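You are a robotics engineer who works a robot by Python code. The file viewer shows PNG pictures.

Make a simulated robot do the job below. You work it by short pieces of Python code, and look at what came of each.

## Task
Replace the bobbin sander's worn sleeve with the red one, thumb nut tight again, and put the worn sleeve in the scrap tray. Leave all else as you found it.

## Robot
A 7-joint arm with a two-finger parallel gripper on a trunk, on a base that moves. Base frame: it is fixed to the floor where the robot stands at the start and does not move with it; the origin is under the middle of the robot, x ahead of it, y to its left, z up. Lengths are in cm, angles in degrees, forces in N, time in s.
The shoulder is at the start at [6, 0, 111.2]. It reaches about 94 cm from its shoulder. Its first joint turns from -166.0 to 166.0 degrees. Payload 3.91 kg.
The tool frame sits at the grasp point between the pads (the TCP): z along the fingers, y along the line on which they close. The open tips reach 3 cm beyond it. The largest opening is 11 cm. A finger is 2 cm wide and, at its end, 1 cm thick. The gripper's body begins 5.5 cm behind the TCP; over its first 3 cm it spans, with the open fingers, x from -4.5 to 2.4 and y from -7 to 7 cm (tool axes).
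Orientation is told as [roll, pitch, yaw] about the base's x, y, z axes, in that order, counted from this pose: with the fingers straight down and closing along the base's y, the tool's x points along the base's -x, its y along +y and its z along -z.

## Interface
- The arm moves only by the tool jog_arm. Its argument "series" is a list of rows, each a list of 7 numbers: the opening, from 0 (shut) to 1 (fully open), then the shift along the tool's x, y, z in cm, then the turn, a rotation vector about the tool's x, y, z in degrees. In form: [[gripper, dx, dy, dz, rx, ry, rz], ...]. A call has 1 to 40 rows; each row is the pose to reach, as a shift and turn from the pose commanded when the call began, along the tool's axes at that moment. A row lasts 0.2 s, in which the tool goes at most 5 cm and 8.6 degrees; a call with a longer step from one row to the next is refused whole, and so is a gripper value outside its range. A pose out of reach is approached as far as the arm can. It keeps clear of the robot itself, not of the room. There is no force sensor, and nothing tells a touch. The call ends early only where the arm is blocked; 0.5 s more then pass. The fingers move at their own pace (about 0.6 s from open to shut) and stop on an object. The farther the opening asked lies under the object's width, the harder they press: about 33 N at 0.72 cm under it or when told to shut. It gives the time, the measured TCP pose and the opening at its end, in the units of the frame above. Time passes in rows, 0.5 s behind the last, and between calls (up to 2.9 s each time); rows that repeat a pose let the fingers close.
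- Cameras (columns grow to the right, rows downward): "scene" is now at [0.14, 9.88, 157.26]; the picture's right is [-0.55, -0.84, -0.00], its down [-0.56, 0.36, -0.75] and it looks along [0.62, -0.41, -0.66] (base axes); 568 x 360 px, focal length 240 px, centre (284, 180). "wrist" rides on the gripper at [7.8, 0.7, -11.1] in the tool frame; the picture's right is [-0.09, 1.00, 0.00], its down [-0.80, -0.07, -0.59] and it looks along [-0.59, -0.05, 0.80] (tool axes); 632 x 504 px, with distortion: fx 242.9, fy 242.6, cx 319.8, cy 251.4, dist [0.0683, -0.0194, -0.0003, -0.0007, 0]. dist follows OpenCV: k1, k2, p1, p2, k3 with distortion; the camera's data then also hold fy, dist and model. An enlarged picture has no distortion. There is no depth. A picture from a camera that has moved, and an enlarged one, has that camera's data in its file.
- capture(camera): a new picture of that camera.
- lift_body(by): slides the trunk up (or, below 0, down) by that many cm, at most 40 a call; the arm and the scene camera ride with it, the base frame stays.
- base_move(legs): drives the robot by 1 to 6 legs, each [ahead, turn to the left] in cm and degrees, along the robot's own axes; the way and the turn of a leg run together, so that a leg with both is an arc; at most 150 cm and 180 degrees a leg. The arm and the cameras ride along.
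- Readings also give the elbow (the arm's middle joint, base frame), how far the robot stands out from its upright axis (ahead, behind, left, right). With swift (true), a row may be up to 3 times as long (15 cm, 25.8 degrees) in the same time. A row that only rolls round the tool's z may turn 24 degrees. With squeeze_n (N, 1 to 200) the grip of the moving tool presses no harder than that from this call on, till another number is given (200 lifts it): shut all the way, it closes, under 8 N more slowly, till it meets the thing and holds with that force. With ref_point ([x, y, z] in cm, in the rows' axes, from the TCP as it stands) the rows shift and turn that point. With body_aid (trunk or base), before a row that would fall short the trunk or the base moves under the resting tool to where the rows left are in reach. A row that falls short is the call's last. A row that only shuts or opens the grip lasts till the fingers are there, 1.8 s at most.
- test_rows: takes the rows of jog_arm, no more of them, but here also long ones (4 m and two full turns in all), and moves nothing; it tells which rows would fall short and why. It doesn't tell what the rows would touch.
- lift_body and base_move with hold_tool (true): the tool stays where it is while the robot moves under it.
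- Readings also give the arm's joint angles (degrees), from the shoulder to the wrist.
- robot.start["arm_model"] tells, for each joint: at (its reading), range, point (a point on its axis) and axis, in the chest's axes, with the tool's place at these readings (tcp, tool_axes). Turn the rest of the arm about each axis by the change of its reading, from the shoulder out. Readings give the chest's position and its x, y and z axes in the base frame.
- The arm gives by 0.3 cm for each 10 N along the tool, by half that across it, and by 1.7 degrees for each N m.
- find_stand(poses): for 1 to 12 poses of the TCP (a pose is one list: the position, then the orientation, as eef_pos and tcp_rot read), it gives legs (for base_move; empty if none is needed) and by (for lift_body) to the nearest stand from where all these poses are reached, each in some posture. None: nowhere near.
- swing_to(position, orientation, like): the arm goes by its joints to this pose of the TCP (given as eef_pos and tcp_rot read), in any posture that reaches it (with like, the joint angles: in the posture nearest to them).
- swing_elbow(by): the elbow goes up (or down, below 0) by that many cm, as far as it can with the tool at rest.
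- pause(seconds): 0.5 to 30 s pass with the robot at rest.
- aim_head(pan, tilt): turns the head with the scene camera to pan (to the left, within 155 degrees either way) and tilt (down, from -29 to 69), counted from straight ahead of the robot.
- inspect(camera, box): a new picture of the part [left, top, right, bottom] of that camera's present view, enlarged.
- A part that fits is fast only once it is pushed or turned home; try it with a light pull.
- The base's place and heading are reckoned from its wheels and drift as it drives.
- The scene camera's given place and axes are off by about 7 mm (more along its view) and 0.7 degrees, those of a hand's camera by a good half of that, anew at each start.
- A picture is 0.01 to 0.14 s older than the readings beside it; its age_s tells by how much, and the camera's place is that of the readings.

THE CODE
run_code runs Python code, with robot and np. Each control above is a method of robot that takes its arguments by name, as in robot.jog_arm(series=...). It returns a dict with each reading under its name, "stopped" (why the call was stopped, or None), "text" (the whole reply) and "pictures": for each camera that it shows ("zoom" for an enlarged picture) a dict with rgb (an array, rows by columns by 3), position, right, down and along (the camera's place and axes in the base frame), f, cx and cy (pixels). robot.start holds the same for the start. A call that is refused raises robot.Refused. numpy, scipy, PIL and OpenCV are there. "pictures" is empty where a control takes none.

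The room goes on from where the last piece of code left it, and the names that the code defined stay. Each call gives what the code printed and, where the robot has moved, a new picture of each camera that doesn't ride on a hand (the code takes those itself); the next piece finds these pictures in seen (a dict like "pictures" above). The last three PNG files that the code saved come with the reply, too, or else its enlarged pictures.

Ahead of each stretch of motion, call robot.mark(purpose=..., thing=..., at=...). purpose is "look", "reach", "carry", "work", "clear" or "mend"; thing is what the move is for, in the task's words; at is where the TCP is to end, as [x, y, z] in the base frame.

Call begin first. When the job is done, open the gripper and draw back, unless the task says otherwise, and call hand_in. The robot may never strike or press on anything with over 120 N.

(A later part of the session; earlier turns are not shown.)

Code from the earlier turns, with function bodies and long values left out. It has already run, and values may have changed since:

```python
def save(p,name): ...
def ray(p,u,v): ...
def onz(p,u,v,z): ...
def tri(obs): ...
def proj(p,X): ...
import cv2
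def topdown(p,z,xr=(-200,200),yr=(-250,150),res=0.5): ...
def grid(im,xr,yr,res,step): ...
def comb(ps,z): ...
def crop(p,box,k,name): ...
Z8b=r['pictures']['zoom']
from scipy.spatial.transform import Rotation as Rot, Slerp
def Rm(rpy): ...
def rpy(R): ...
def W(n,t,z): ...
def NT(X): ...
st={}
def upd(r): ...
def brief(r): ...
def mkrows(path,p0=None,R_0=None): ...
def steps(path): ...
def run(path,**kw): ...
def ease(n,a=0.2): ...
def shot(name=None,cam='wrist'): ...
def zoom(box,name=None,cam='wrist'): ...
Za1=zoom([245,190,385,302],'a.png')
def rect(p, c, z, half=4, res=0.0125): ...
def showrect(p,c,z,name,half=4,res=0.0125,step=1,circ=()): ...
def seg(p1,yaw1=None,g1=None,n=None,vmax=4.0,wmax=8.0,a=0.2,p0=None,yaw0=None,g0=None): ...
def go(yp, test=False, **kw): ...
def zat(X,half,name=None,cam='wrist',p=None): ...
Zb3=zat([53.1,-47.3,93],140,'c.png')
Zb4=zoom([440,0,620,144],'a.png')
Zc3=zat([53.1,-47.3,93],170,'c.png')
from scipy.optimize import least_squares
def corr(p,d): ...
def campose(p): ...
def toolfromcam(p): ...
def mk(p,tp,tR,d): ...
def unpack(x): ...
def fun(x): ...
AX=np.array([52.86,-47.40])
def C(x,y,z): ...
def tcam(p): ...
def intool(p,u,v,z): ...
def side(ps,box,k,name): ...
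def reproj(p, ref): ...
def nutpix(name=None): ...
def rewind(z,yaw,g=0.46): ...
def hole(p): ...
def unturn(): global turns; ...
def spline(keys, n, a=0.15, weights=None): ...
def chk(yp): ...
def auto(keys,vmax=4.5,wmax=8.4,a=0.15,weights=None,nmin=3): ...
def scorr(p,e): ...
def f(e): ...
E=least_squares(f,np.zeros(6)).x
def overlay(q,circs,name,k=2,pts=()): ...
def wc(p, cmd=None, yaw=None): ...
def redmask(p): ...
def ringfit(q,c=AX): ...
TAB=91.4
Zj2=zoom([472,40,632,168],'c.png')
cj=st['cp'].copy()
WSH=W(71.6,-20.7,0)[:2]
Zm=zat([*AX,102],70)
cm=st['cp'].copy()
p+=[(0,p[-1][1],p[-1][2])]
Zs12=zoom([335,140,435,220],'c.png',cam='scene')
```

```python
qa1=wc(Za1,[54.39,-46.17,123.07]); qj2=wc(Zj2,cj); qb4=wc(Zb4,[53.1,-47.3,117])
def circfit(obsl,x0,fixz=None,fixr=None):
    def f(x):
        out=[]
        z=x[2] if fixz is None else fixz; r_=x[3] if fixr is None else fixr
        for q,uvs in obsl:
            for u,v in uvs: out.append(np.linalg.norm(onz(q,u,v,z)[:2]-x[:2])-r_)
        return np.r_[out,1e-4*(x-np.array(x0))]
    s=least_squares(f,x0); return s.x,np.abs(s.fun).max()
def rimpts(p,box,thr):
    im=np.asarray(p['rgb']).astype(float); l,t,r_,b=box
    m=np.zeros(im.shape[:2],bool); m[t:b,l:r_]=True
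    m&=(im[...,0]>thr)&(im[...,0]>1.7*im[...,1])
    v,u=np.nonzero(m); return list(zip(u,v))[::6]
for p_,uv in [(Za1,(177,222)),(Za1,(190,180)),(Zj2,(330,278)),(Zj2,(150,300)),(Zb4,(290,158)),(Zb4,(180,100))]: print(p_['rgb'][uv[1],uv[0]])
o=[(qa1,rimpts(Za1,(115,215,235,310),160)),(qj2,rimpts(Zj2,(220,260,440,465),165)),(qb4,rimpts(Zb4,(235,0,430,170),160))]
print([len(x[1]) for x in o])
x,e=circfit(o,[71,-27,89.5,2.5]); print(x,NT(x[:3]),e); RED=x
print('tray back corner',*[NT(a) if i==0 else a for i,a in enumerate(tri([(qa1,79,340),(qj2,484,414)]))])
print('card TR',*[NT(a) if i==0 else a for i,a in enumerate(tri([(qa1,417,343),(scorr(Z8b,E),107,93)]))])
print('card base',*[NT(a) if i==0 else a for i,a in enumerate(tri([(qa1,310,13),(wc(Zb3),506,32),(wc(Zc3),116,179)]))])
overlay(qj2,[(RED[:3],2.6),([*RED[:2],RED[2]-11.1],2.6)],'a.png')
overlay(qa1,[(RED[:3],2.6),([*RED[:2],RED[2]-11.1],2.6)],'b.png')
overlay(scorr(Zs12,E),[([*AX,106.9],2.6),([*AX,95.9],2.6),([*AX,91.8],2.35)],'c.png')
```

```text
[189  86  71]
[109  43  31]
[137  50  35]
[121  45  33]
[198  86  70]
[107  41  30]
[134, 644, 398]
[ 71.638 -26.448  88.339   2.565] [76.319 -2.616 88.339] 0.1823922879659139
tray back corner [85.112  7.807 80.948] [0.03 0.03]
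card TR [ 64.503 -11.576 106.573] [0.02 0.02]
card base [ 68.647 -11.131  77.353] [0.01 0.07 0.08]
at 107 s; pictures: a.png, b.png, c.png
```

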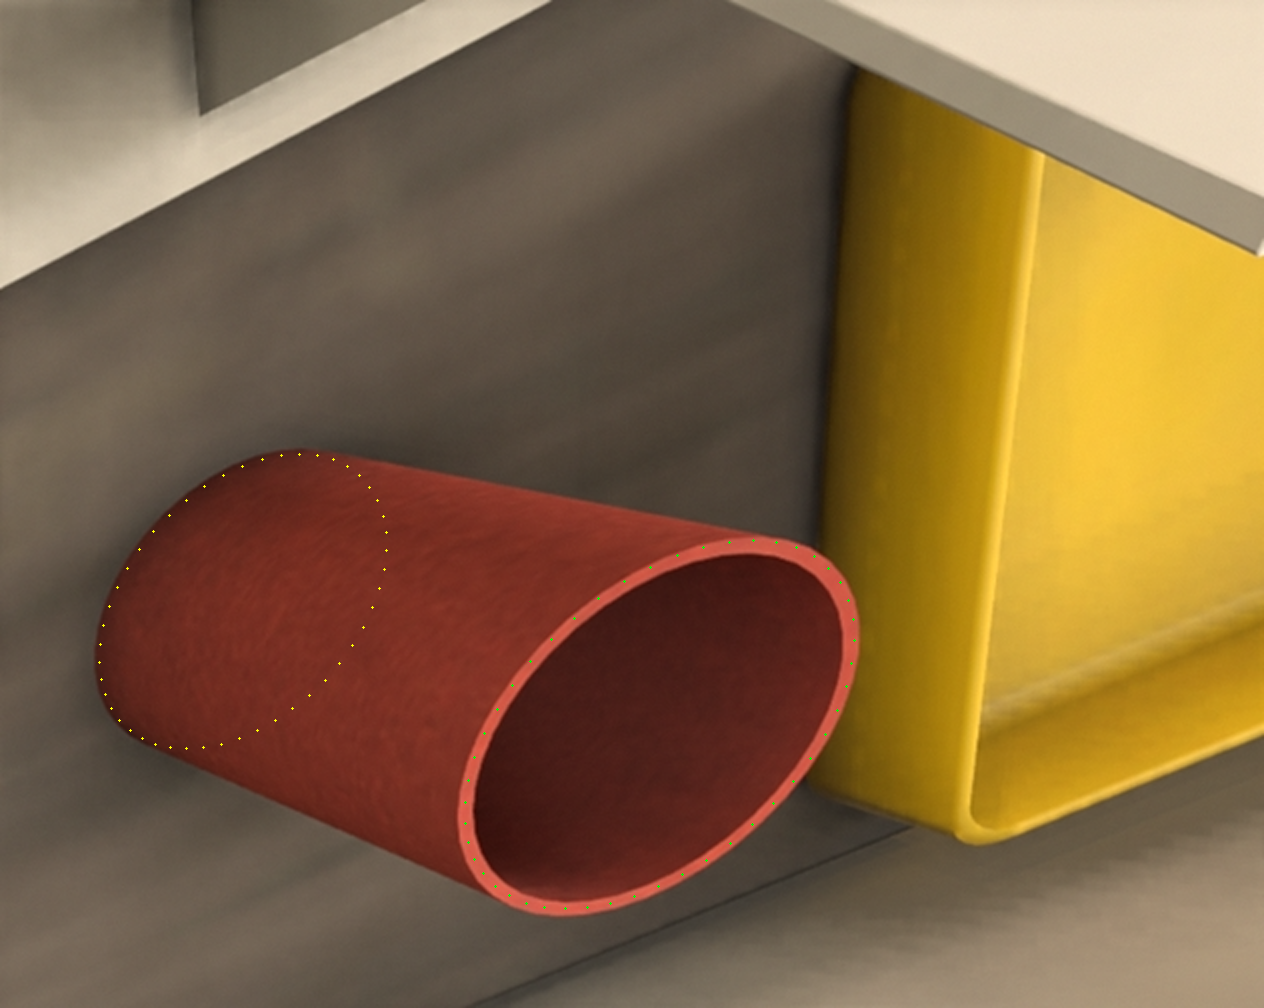

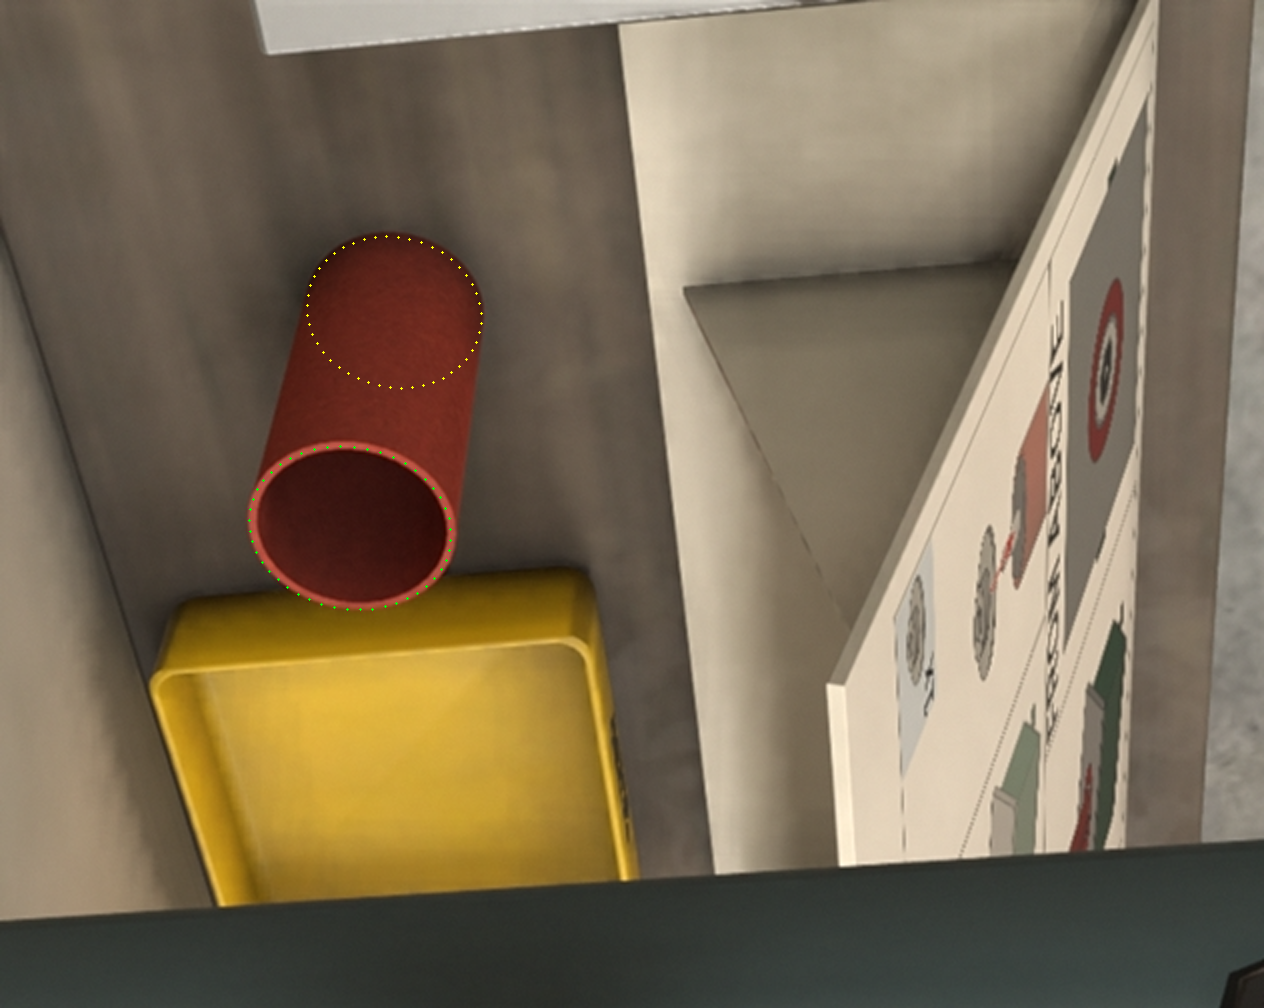

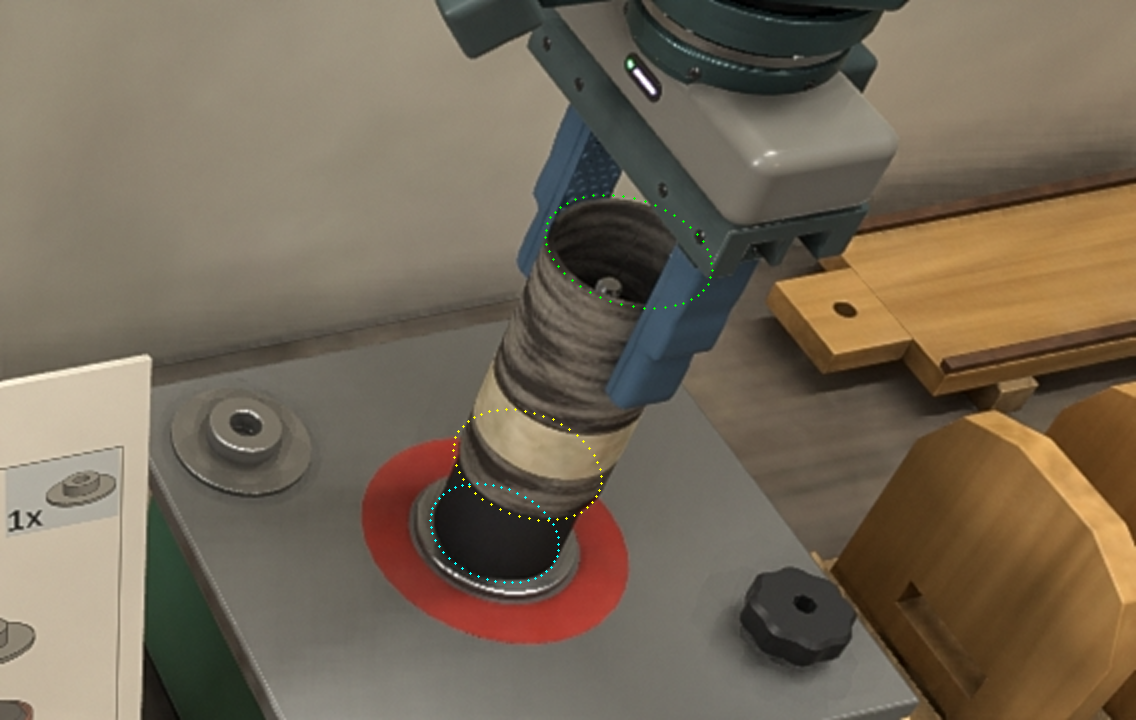

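```python
AM=robot.start['arm_model']
def fk(r):
    q=np.array(r['joint angles'])-AM['at']; Rr=np.eye(3); tt=np.zeros(3); pts=[];axs=[]
    for a,p_,ax in zip(q,AM['point'],AM['axis']):
        p_=np.array(p_);ax=np.array(ax)/np.linalg.norm(ax); pts.append(Rr@p_+tt); axs.append(Rr@ax)
        Q=Rot.from_rotvec(ax*np.radians(a)).as_matrix(); tt=Rr@(p_-Q@p_)+tt; Rr=Rr@Q
    pts.append(Rr@np.array(AM['tcp'])+tt)
    A=np.array(r['chest axes']).T
    if A[1,0]*np.sin(np.radians(r['robot x, y, heading'][2]))<0: A=A.T
    return [A@p_+r['chest position'] for p_ in pts],[A@a for a in axs]
def cardclear(r):
    P_,A_=fk(r); a,b=NT(P_[4]),NT(P_[5]); s=np.linspace(-0.3,1,50)[:,None]; L=a+(b-a)*s
    d=np.sqrt((L[:,0]-64.5)**2+(L[:,2]-106.6)**2+np.clip(-11.6-L[:,1],0,None)**2)
    print('forearm',a,b,'tcp',NT(P_[-1]),'elev',np.degrees(np.arcsin((a-b)[2]/np.linalg.norm(a-b))),'axis to card edge',d.min())
cardclear(st['r'])
TR=W(76.5,14.5,0)[:2]
robot.mark(purpose="carry",thing="worn sleeve",at=[*TR,88.0])
p=auto([(0,C(*AX,117.3),-108.3),(0,C(*W(67,-26,118.5)),-108.3),(0,C(*W(75.5,-12,118)),-108.3),(0,C(*W(76.5,10,111)),-108.3),(0,C(*TR,102.5),-108.3)],vmax=4.0,weights=[4.2,1.2,4,5.5,2.8])
for g,x,y in p: print(NT(x),round(y,1))
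go(p,test=True)
```

```text
forearm [ 46.535 -21.519 140.021] [ 64.983 -28.518 126.706] tcp [ 65.002 -28.451 106.206] elev 34.01258987796474 axis to card edge 26.28100851641362
[ 65.184 -28.367 106.671] -108.3
[ 65.184 -28.367 107.921] -108.3
[ 65.184 -28.367 109.857] -108.3
[ 65.184 -28.367 112.253] -108.3
[ 65.184 -28.367 114.411] -108.3
[ 65.184 -28.367 116.14 ] -108.3
[ 65.197 -28.352 117.438] -108.3
[ 66.519 -26.734 118.431] -108.3
[ 68.198 -24.52  118.529] -108.3
[ 70.199 -21.824 118.472] -108.3
[ 72.298 -18.764 118.371] -108.3
[ 74.167 -15.563 118.235] -108.3
[ 75.477 -12.442 118.069] -108.3
[ 76.152  -9.268 117.759] -108.3
[ 76.538  -5.642 117.118] -108.3
[ 76.711  -1.808 116.193] -108.3
[ 76.739   1.974 115.035] -108.3
[ 76.688   5.447 113.695] -108.3
[ 76.627   8.352 112.226] -108.3
[ 76.618  10.454 110.657] -108.3
[ 76.638  12.116 108.549] -108.3
[ 76.644  13.4   106.083] -108.3
[ 76.635  14.113 104.143] -108.3
[ 76.62   14.444 102.943] -108.3
[ 76.614  14.538 102.54 ] -108.3
every row is in reach
at 107 s; pictures: scene
```

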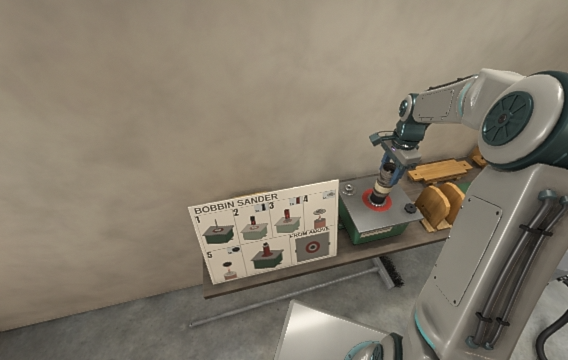

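```python
r=go(p); cardclear(r)
Wq=shot('a.png'); cq=st['cp'].copy()
Zq=zoom([190,0,470,224],'b.png')
Zs13=zoom([180,90,340,230],'c.png',cam='scene')
```

```text
t 112.2 pos [76.92, -10.16, 102.35] nt [ 76.22   14.506 102.35 ] rot [0.1, 0.0, -108.1] open 5.14 q [-37.9, 42.8, 19.1, 78.8, -14.7, 60.7, 118.1] elbow [44.87, -14.92, 136.52] stopped None
  err [-0.384  0.094 -0.19 ] [-0.031 -0.095  0.2  ]
forearm [ 57.946   4.603 134.428] [ 76.234  14.471 122.823] tcp [ 76.264  14.501 102.323] elev 29.181144001255877 axis to card edge 19.98512778442547
at 112 s; pictures: scene, a.png, b.png, c.png
```

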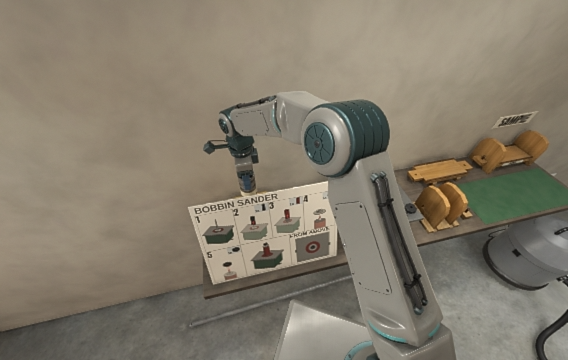

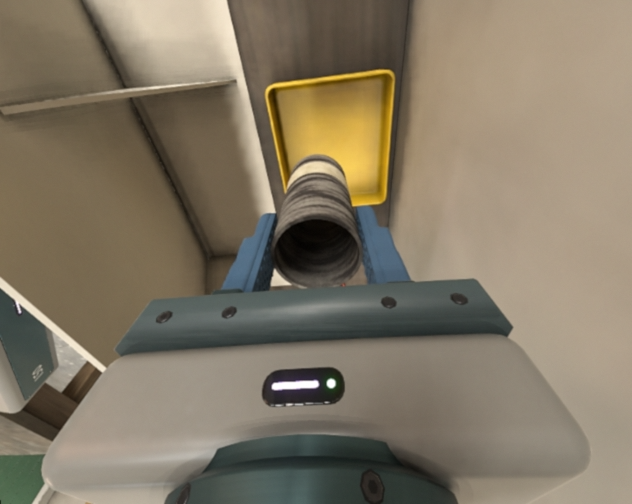

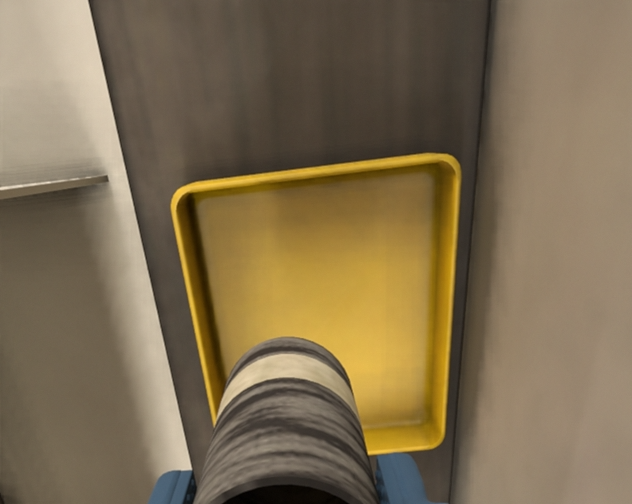

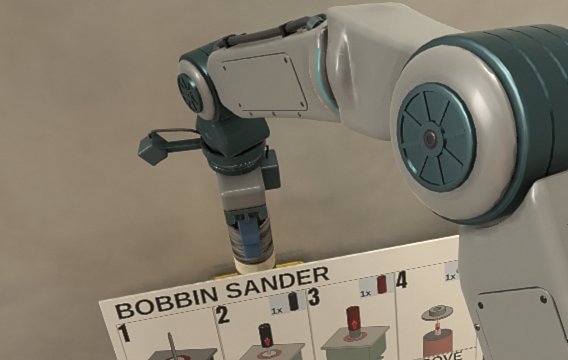

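```python
qq=wc(Zq,cq)
X,res=tri([(qa1,80,341),(qj2,485,413),(qq,440,444)]); print(NT(X),res)
zr=X[2]
for uv in [(459,157),(174,192),(442,446)]: print(NT(onz(qq,*uv,zr)))
for z in (77,77.5,78): print(z,'card base edge',NT(onz(qq,89,0,z)),NT(onz(qq,188,468,z)),NT(onz(qa1,310,13,z)),NT(onz(qj2,0,144,z)),'wall',NT(onz(qq,490,0,z)),NT(onz(qq,451,495,z)),NT(onz(qj2,240,502,z)),NT(onz(qb4,50,502,z)),NT(onz(qb4,570,15,z)))
tq=tcam(Zq)
overlay(tq,[([0,0,10.3],2.6),([0,0,-0.7],2.6)],'a.png')
```

```text
[84.832  7.275 81.686] [0.07 0.22 0.25]
[84.901 21.666 81.686]
[71.385 21.406 81.686]
[85.213  7.021 81.686]
77 card base edge [68.134 28.995 77.   ] [68.061  4.518 77.   ] [ 68.68  -10.985  77.   ] [68.813 -6.07  77.   ] wall [86.927 27.461 77.   ] [87.37   0.641 77.   ] [87.356  1.733 77.   ] [ 87.497 -14.884  77.   ] [87.314 10.069 77.   ]
77.5 card base edge [68.257 28.909 77.5  ] [68.184  4.765 77.5  ] [ 68.65  -11.193  77.5  ] [68.687 -6.279 77.5  ] wall [86.794 27.396 77.5  ] [87.231  0.941 77.5  ] [87.022  1.436 77.5  ] [ 87.23  -14.952  77.5  ] [87.049  9.758 77.5  ]
78 card base edge [68.379 28.824 78.   ] [68.308  5.013 78.   ] [ 68.62  -11.401  78.   ] [68.562 -6.487 78.   ] wall [86.661 27.332 78.   ] [87.092  1.241 78.   ] [86.687  1.14  78.   ] [ 86.963 -15.02   78.   ] [86.783  9.447 78.   ]
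at 112 s; pictures: a.png
```

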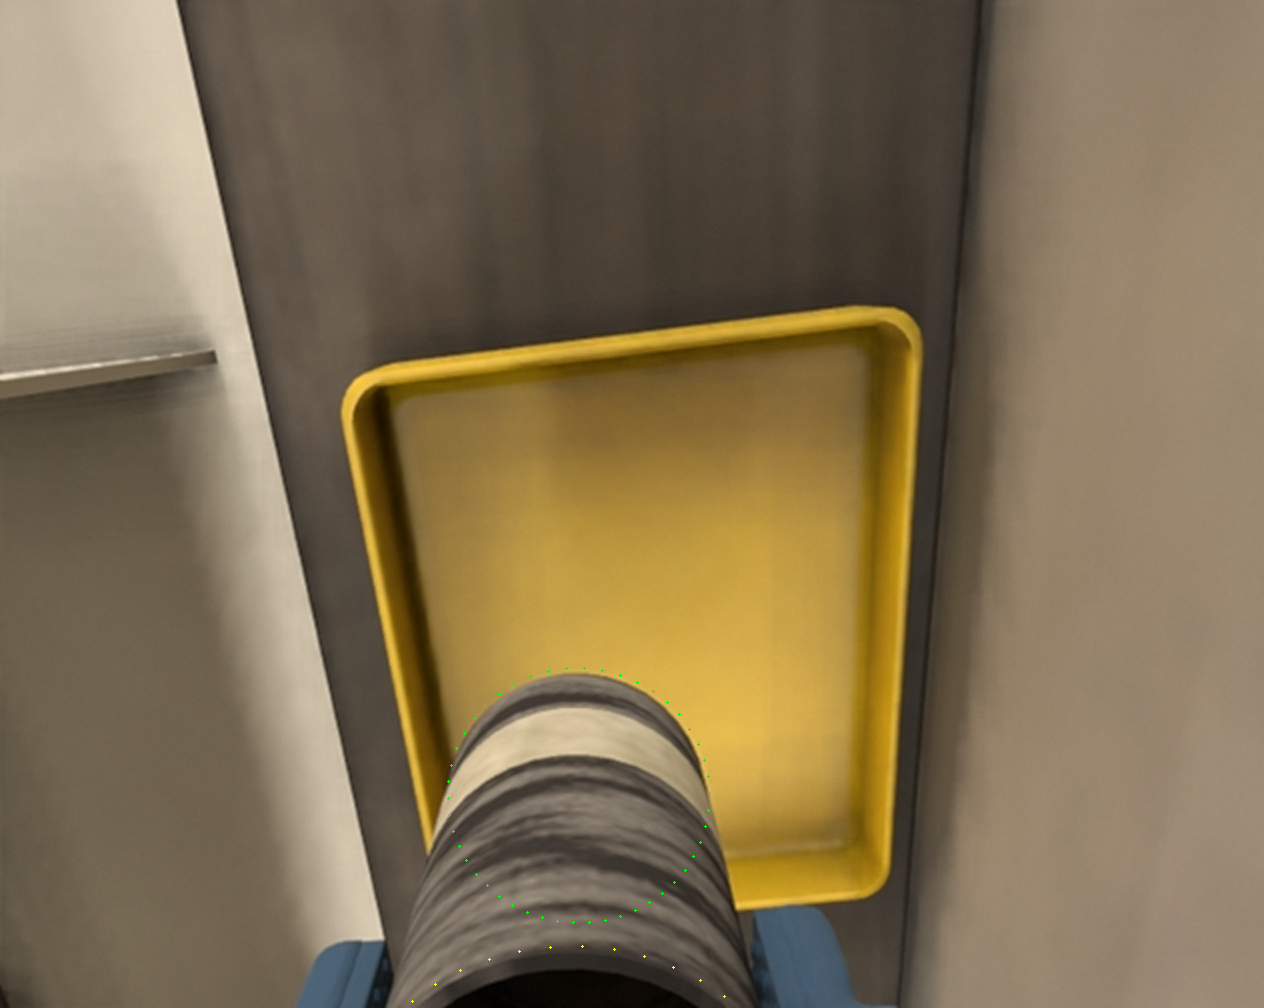

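```python
TR=W(76.9,14.5,0)[:2]
p=auto([(0,C(*TR,90.5),-108.3),(0,C(*TR,88.3),-108.3)],vmax=3.0,a=0.25,weights=[4,2],nmin=9)
r=go(p); cardclear(r)
Wr=shot('a.png'); cr=st['cp'].copy()
Zr=zoom([190,80,450,287],'b.png')
Zs14=zoom([190,110,330,230],'c.png',cam='scene')
```

```text
t 114.5 pos [77.71, -10.58, 88.64] nt [77.102 14.355 88.64 ] rot [0.2, 0.0, -108.1] open 5.14 q [-39.4, 55.0, 16.2, 79.8, -18.1, 47.5, 119.9] elbow [49.64, -15.44, 129.88] stopped None
  err [ 0.026 -0.201  0.3  ] [-0.062 -0.19   0.2  ]
forearm [ 61.716   5.522 125.185] [ 76.965  14.345 109.181] tcp [77.057 14.358 88.681] elev 42.25440890812834 axis to card edge 10.808286558747856
at 115 s; pictures: scene, a.png, b.png, c.png
```

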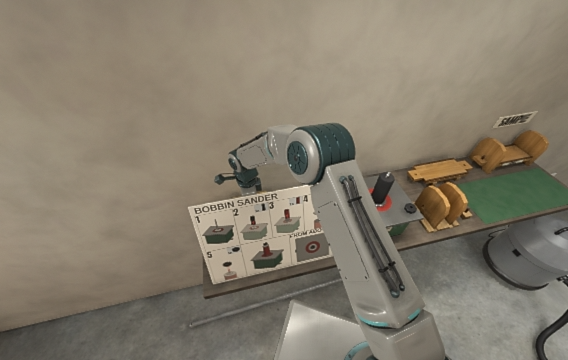

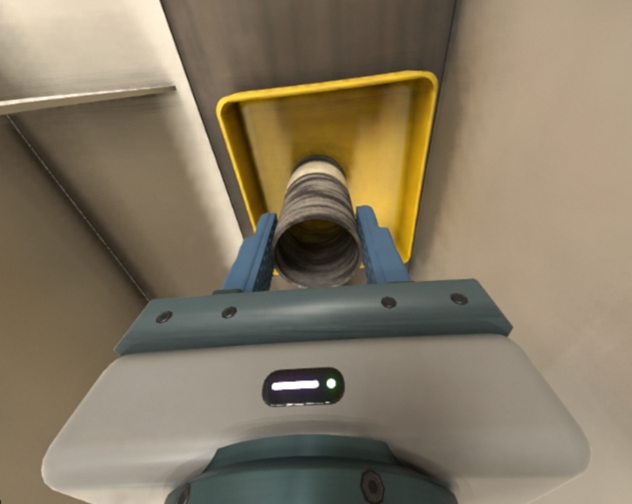

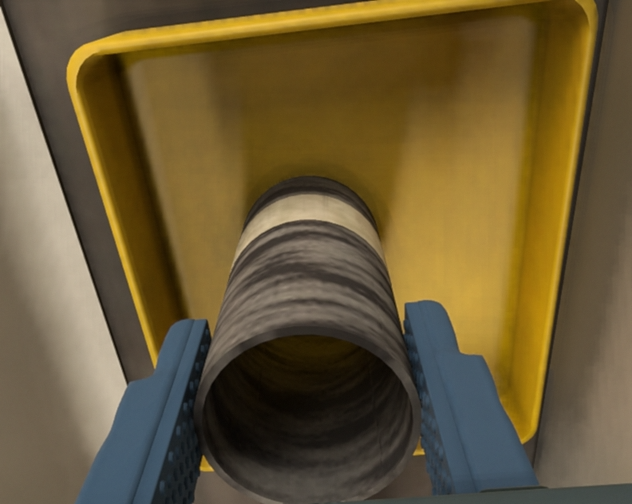

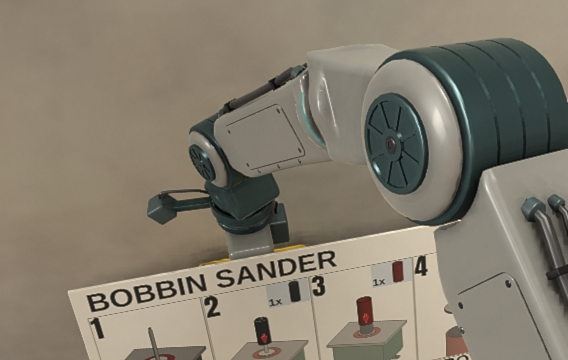

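```python
robot.mark(purpose="clear",thing="worn sleeve",at=[*TR,95])
p=[(0,C(*TR,88.7),-108.3),(0.68,C(*TR,88.7),-108.3)]
go(p)
RD=RED[:2].copy()
robot.mark(purpose="reach",thing="red sleeve",at=[*RD,88.4])
p=auto([(0.68,C(*TR,94.5),-108.3),(0.7,C(*W(76.6,6,97)),-108.3),(0.7,C(*RD,95.0),-108.3)],vmax=3.8,weights=[2.5,2.5,2.5])
r=go(p); cardclear(r)
Ws=shot('a.png'); cs=st['cp'].copy()
Zt=zat([*RD,86],80,'b.png')
```

```text
t 115.5 pos [77.54, -10.49, 88.61] nt [76.912 14.388 88.61 ] rot [0.2, 0.0, -108.1] open 7.43 q [-39.4, 54.8, 16.2, 80.3, -18.0, 47.2, 119.9] elbow [49.51, -15.4, 130.2] stopped None
  err [-0.144 -0.111 -0.13 ] [-0.062 -0.19   0.2  ]
t 118.1 pos [71.79, -26.25, 94.69] nt [76.402 -2.381 94.69 ] rot [0.0, 0.0, -108.4] open 7.73 q [-20.8, 45.0, 18.7, 89.1, -17.6, 48.7, 104.9] elbow [43.03, -23.52, 135.37] stopped None
  err [ 0.032  0.198 -0.35 ] [ 0.   0.  -0.1]
forearm [ 59.145  -6.899 131.06 ] [ 76.452  -2.291 115.382] tcp [76.491 -2.302 94.882] elev 41.19836486926841 axis to card edge 14.533380137189413
at 118 s; pictures: scene, a.png, b.png
```

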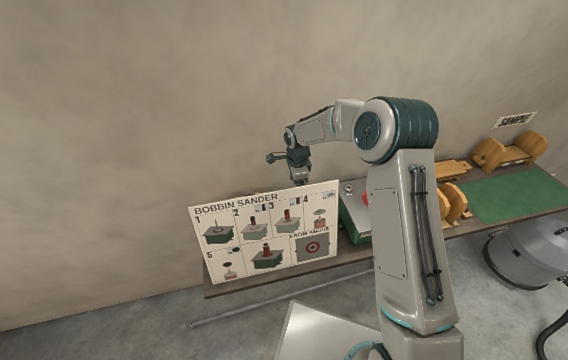

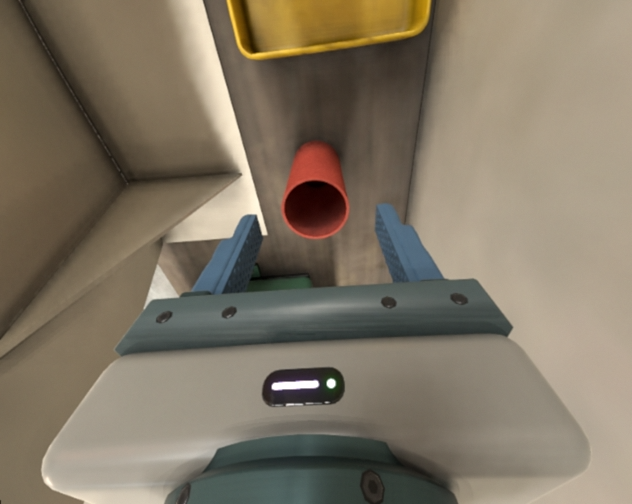

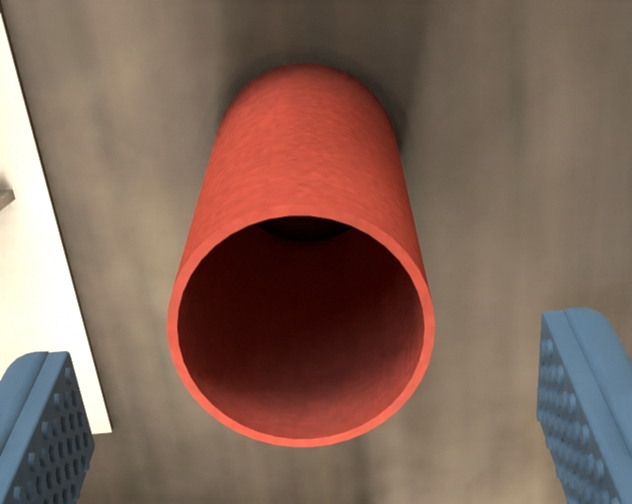

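```python
def outline(p):
    im=np.asarray(p['rgb']).astype(float); m=((im[...,0]>1.5*im[...,1])&(im[...,0]>1.5*im[...,2])).astype(np.uint8)
    m=cv2.morphologyEx(m,cv2.MORPH_CLOSE,np.ones((5,5)))
    cs_,_=cv2.findContours(m,cv2.RETR_EXTERNAL,cv2.CHAIN_APPROX_NONE); return max(cs_,key=len)[:,0].astype(float)
def cylfit(q,P_,vtop,vbot,L=11.0,r_=2.6,x0=(0,0,5)):
    near=P_[P_[:,1]>vtop]; far=P_[P_[:,1]<vbot]
    o=q['position']; rn=np.array([ray(q,*uv)[1] for uv in near]); rf=np.array([ray(q,*uv)[1] for uv in far])
    def f(x):
        a=o+rn*((x[2]-o[2])/rn[:,2])[:,None]; b=o+rf*((x[2]+L-o[2])/rf[:,2])[:,None]
        return np.r_[np.linalg.norm(a[:,:2]-x[:2],axis=1)-x[3],np.linalg.norm(b[:,:2]-x[:2],axis=1)-x[3]]
    s=least_squares(f,[*x0,r_]); return s.x,np.std(s.fun)
tq=tcam(Zt); P_=outline(Zt)
x,e=cylfit(tq,P_,310,110); print(x,e)
x2,e=circfit([(tq,[tuple(a) for a in P_[P_[:,1]>310][::3]]+[(301,207)])],[0,0,5.7,2.6],fixr=2.6); print(x2,e)
overlay(tq,[(x[:3],x[3]),([x[0],x[1],x[2]+11],x[3])],'a.png')
tp=np.mean([Zt['tp'],toolfromcam(Zt)[0]],0); print(tp,tp+Zt['tR']@x[:3],NT(tp+Zt['tR']@x[:3]),tp+Zt['tR']@x2[:3])
```

```text
[-0.43  -0.227  5.7    2.607] 0.009523960225782863
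[-0.428 -0.222  5.681  2.6  ] 0.046456798424661994
[ 71.763 -26.261  94.721] [ 71.412 -26.597  89.021] [76.151 -2.829 89.021] [ 71.417 -26.597  89.039]
at 118 s; pictures: a.png
```

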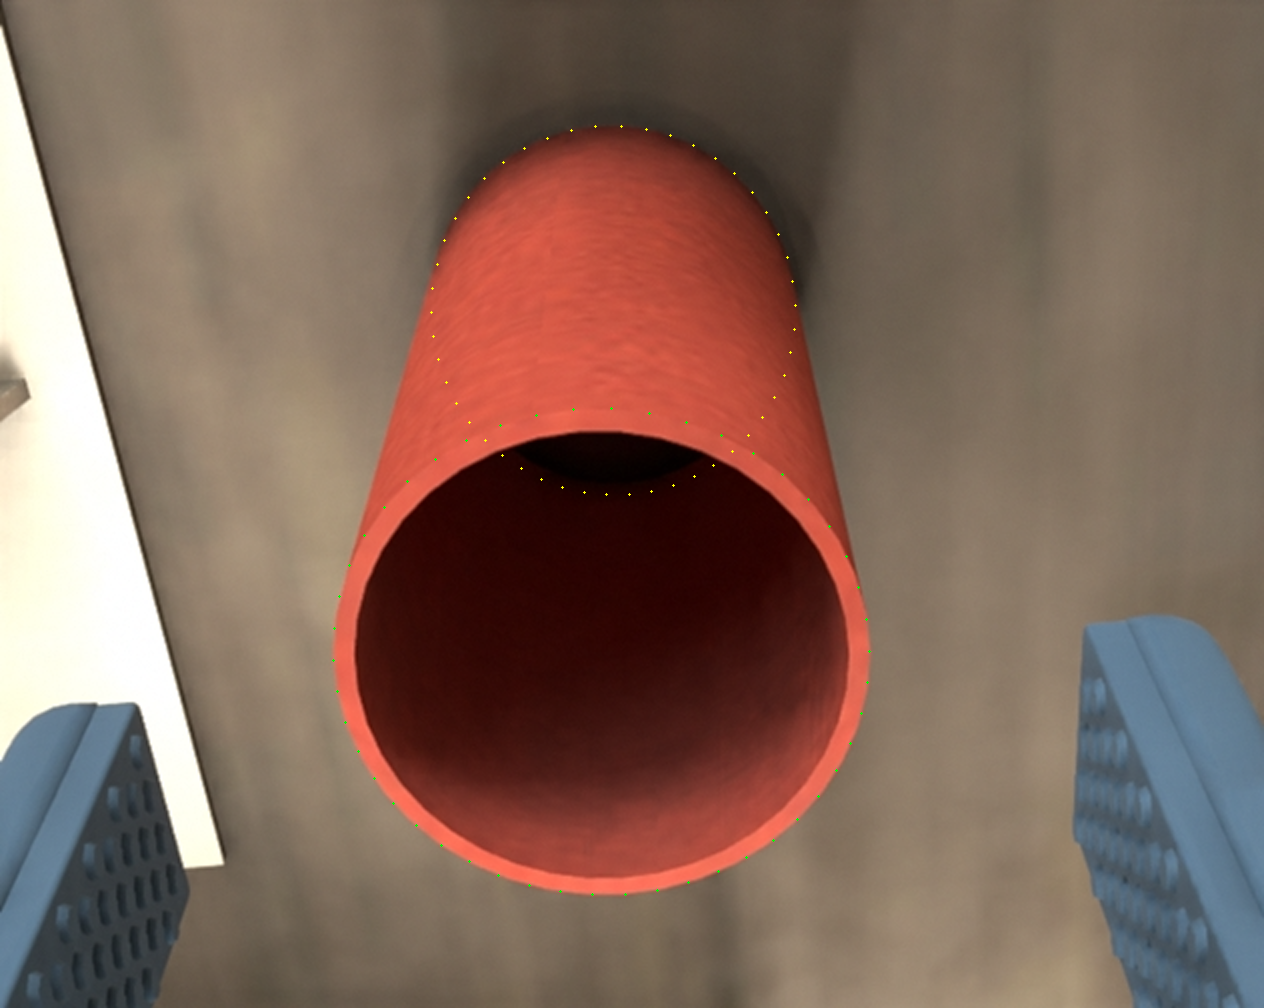

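```python
RD=np.array([71.41,-26.58])
r=go(seg(C(*RD,88.45),None,0.6,n=6,a=0.3)); cardclear(r)
shot(); Zu=zat([*RD,87],95,'a.png')
tq=tcam(Zu); P_=outline(Zu)
print(P_.min(0),P_.max(0))
```

```text
t 119.6 pos [71.39, -26.66, 88.44] nt [76.151 -2.896 88.44 ] rot [-0.1, 0.0, -108.3] open 6.63 q [-22.0, 50.7, 16.2, 90.0, -18.8, 42.1, 105.5] elbow [45.44, -24.18, 132.62] stopped None
  err [-0.14 -0.08 -0.05] [0.031 0.095 0.   ]
forearm [ 60.858  -6.942 126.717] [ 76.2    -2.678 109.027] tcp [76.161 -2.687 88.527] elev 48.00796420174545 axis to card edge 10.432098711078202
[153.   0.] [464. 436.]
at 120 s; pictures: scene, a.png
```

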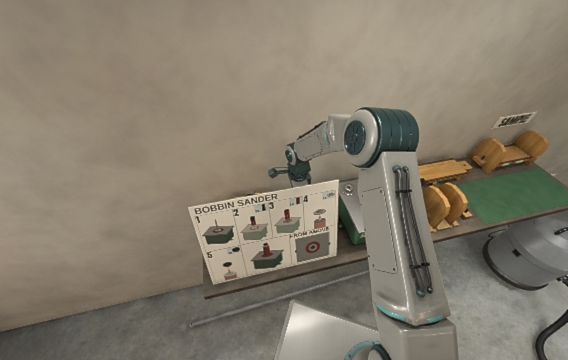

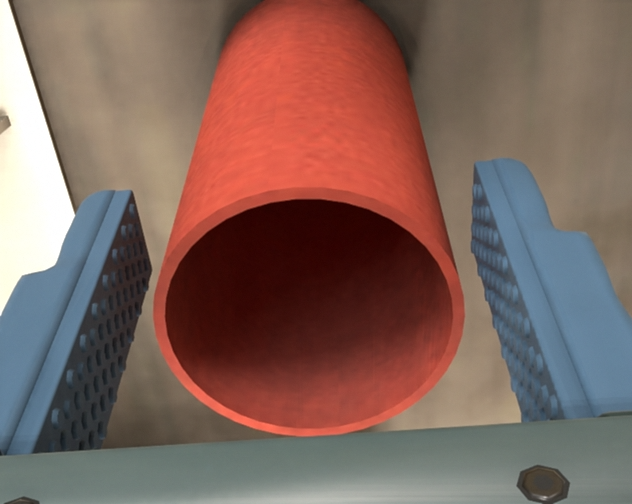

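```python
r=go([(0,st['cp'],st['yaw'])],squeeze_n=20)
if 4.9<r['opening']<5.4:
    robot.mark(purpose="carry",thing="red sleeve",at=[*AX,102.3])
    p=auto([(0,C(*RD,99),-108.3),(0,C(*W(75.6,-10,114)),-108.3),(0,C(*W(68,-24,118.3)),-108.3),(0,C(*AX,118.0),-108.3),(0,C(*AX,116.7),-108.3)],vmax=4.0,weights=[3,4.2,4,2,1.2])
    r=go(p)
    Wv=shot('c.png'); cv=st['cp'].copy()
    Zv=zoom([215,125,420,289],'a.png')
    Zs15=zoom([340,110,450,220],'b.png',cam='scene')
    tq=tcam(Zv); P_=outline(Zv); print(P_.min(0),P_.max(0))
```

```text
t 120.6 pos [71.43, -26.63, 88.47] nt [76.179 -2.855 88.47 ] rot [-0.2, -0.1, -108.3] open 5.11 q [-22.1, 50.7, 16.1, 89.9, -18.8, 42.2, 105.5] elbow [45.44, -23.78, 132.32] stopped None
  err [-0.1  -0.05 -0.02] [-0.032  0.221 -0.   ]
t 125.2 pos [52.76, -47.48, 116.78] nt [ 65.    -28.512 116.78 ] rot [-0.2, -0.1, -108.3] open 5.09 q [9.0, 22.1, 17.1, 88.0, -6.9, 71.0, 68.0] elbow [26.94, -25.08, 145.12] stopped None
  err [-0.22 -0.08  0.04] [-0.032  0.221 -0.   ]
[165.   0.] [455. 499.]
at 125 s; pictures: scene, c.png, a.png, b.png
```

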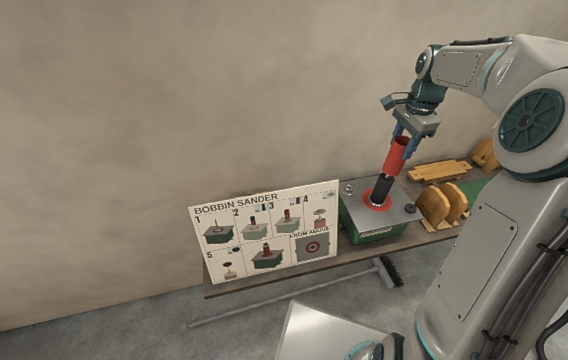

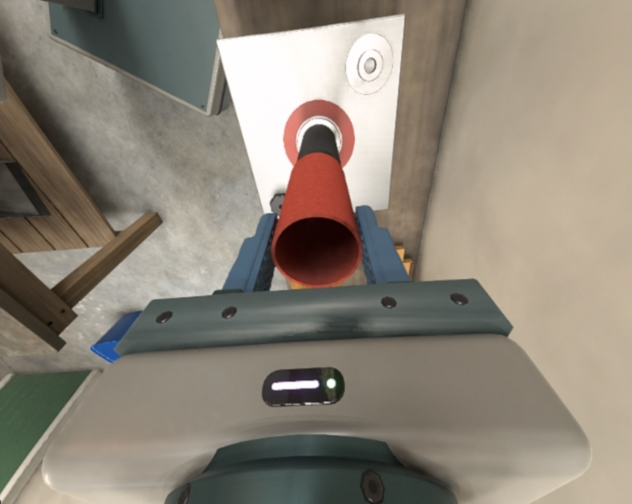

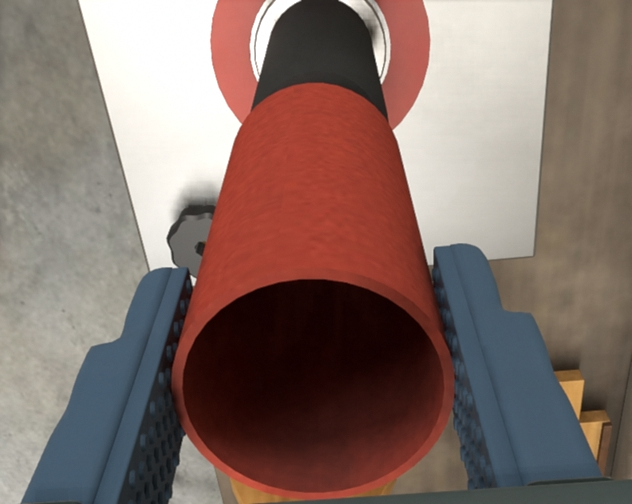

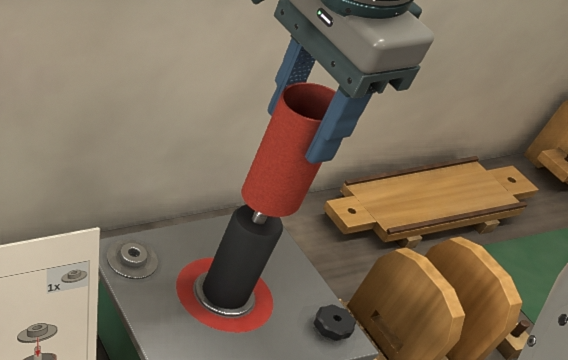

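```python
Zs16=zoom([362,150,418,200],None,cam='scene')
overlay(scorr(Zs16,E),[([*AX,106.25],2.6),([*AX,102.6],2.33),([*AX,105.3],0.33)],'b.png')
qv=wc(Zv,cv)
overlay(qv,[([*AX,106.25],2.6),([*AX,117.25],2.6),([*AX,91.9],2.33),([*AX,TAB],4.9)],'a.png')
overlay(tcam(Zv),[([0,0,10.45],2.6),([0,0,-0.55],2.6)],'c.png')
```

```text
at 125 s; pictures: b.png, a.png, c.png
```

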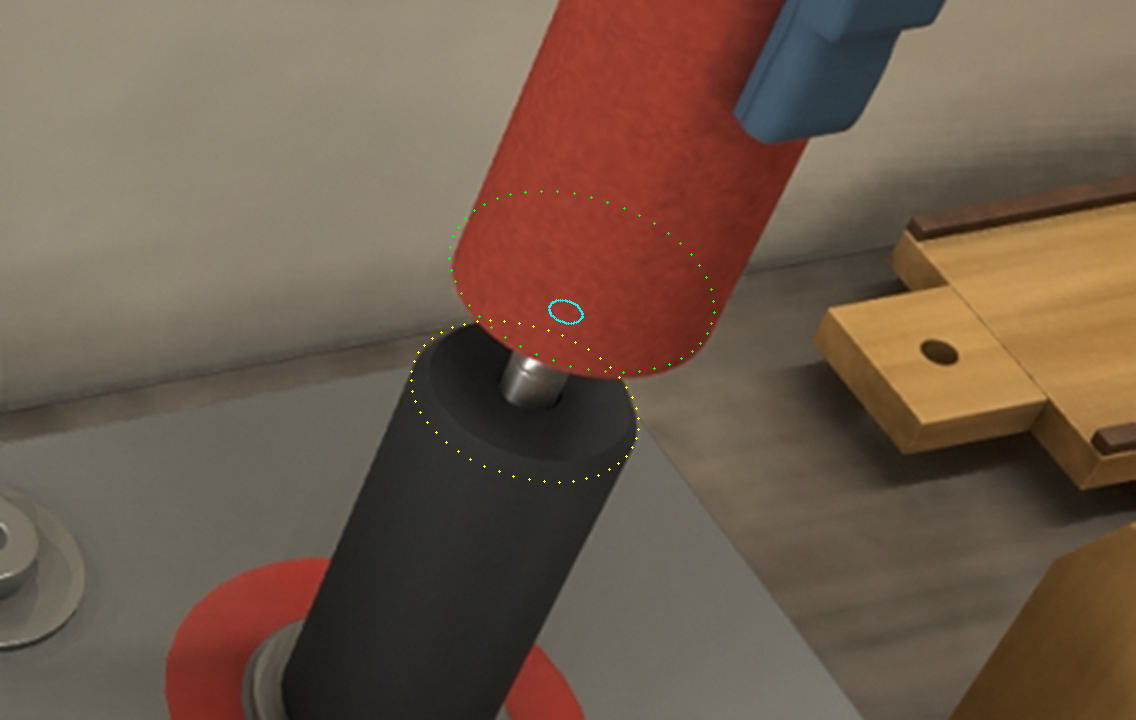

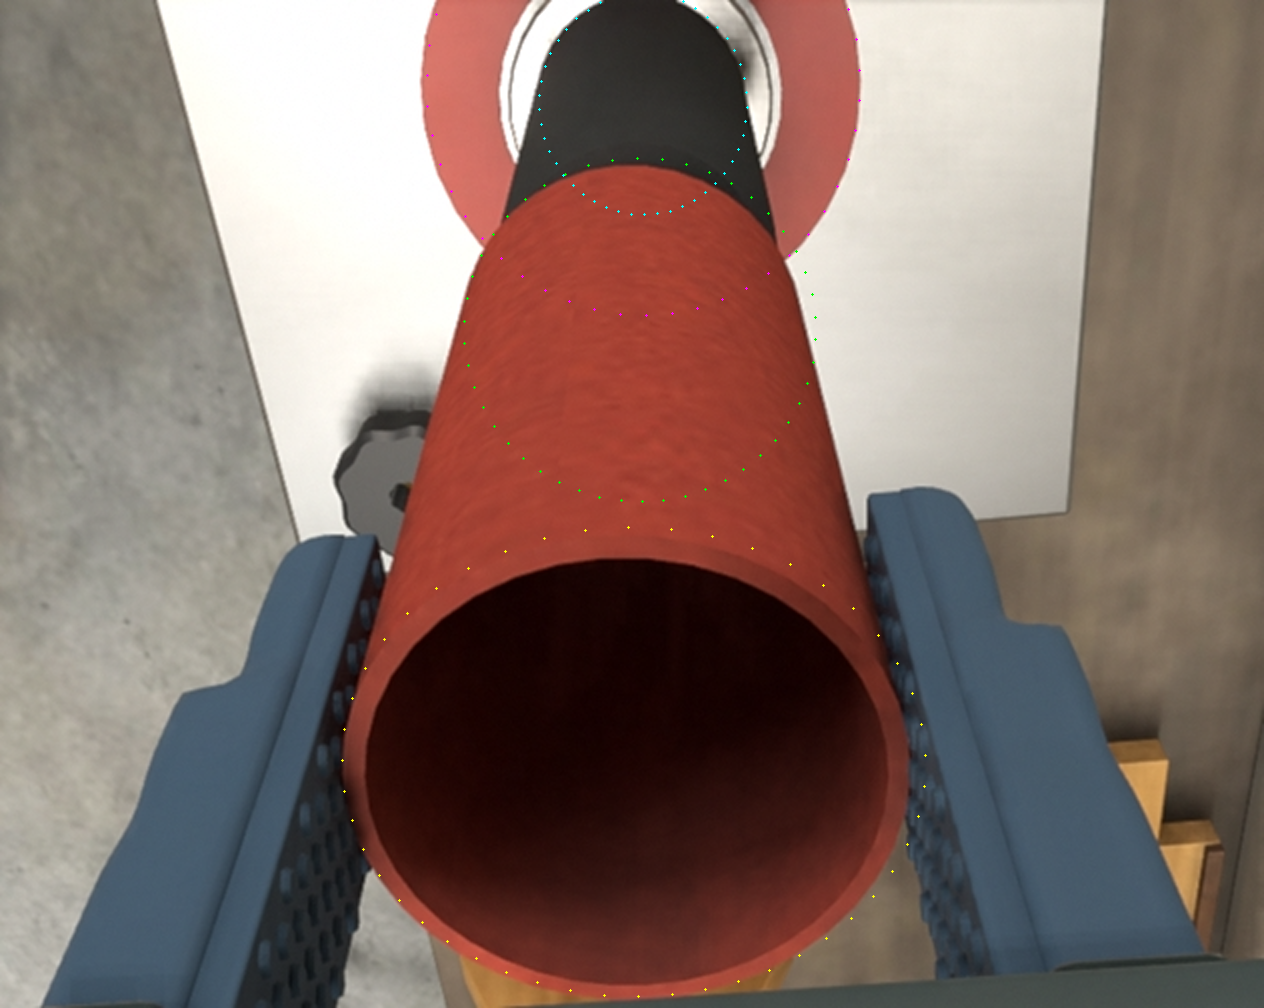

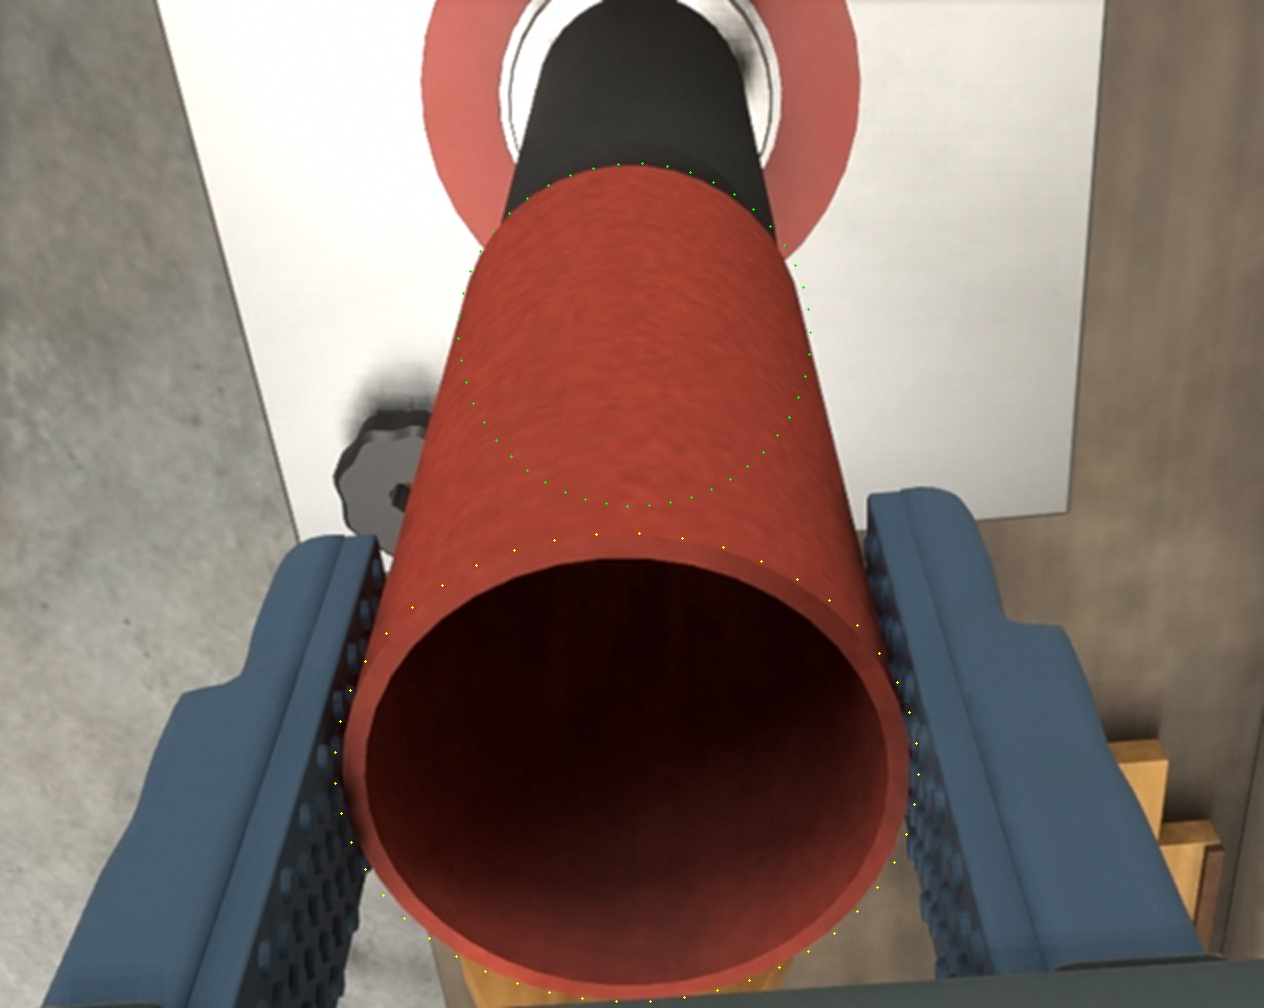

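```python
OFF=np.array([-0.17,-0.05,-0.05])
robot.mark(purpose="work",thing="red sleeve",at=[*AX,102.3])
r=go(seg(C(*AX,111.6),n=7,a=0.25))
shot(); Zw=zoom([215,125,420,289],'a.png')
ok=abs((st['p']-st['cp'])[2])<0.28
m0=redmask(Zv)[200:];m1=redmask(Zw)[200:]; print(ok,(m0!=m1).mean())
if ok and (m0!=m1).mean()<0.03:
    r=go(auto([(0,C(*AX,104),-108.3),(0,C(*AX,102.1),-108.3)],vmax=2.0,a=0.2,weights=[4,2]))
shot(); Zx=zoom([215,125,420,289],'b.png')
Zs17=zoom([345,140,425,220],'c.png',cam='scene')
```

```text
t 127.2 pos [53.0, -47.26, 111.66] nt [ 65.159 -28.228 111.66 ] rot [-0.3, 0.0, -108.2] open 5.09 q [9.9, 24.9, 18.6, 92.6, -8.8, 64.3, 69.8] elbow [27.45, -26.07, 144.24] stopped None
  err [-0.03  0.09  0.01] [0.094 0.285 0.1  ]
True 0.016775274816788806
t 129.0 pos [52.83, -47.44, 102.5] nt [ 65.054 -28.453 102.5  ] rot [-0.2, -0.1, -108.3] open 5.13 q [8.5, 31.0, 16.3, 99.5, -10.8, 51.1, 71.3] elbow [29.86, -29.02, 142.0] stopped None
  err [-0.2  -0.09  0.35] [-0.032  0.221 -0.   ]
at 129 s; pictures: scene, a.png, b.png, c.png
```

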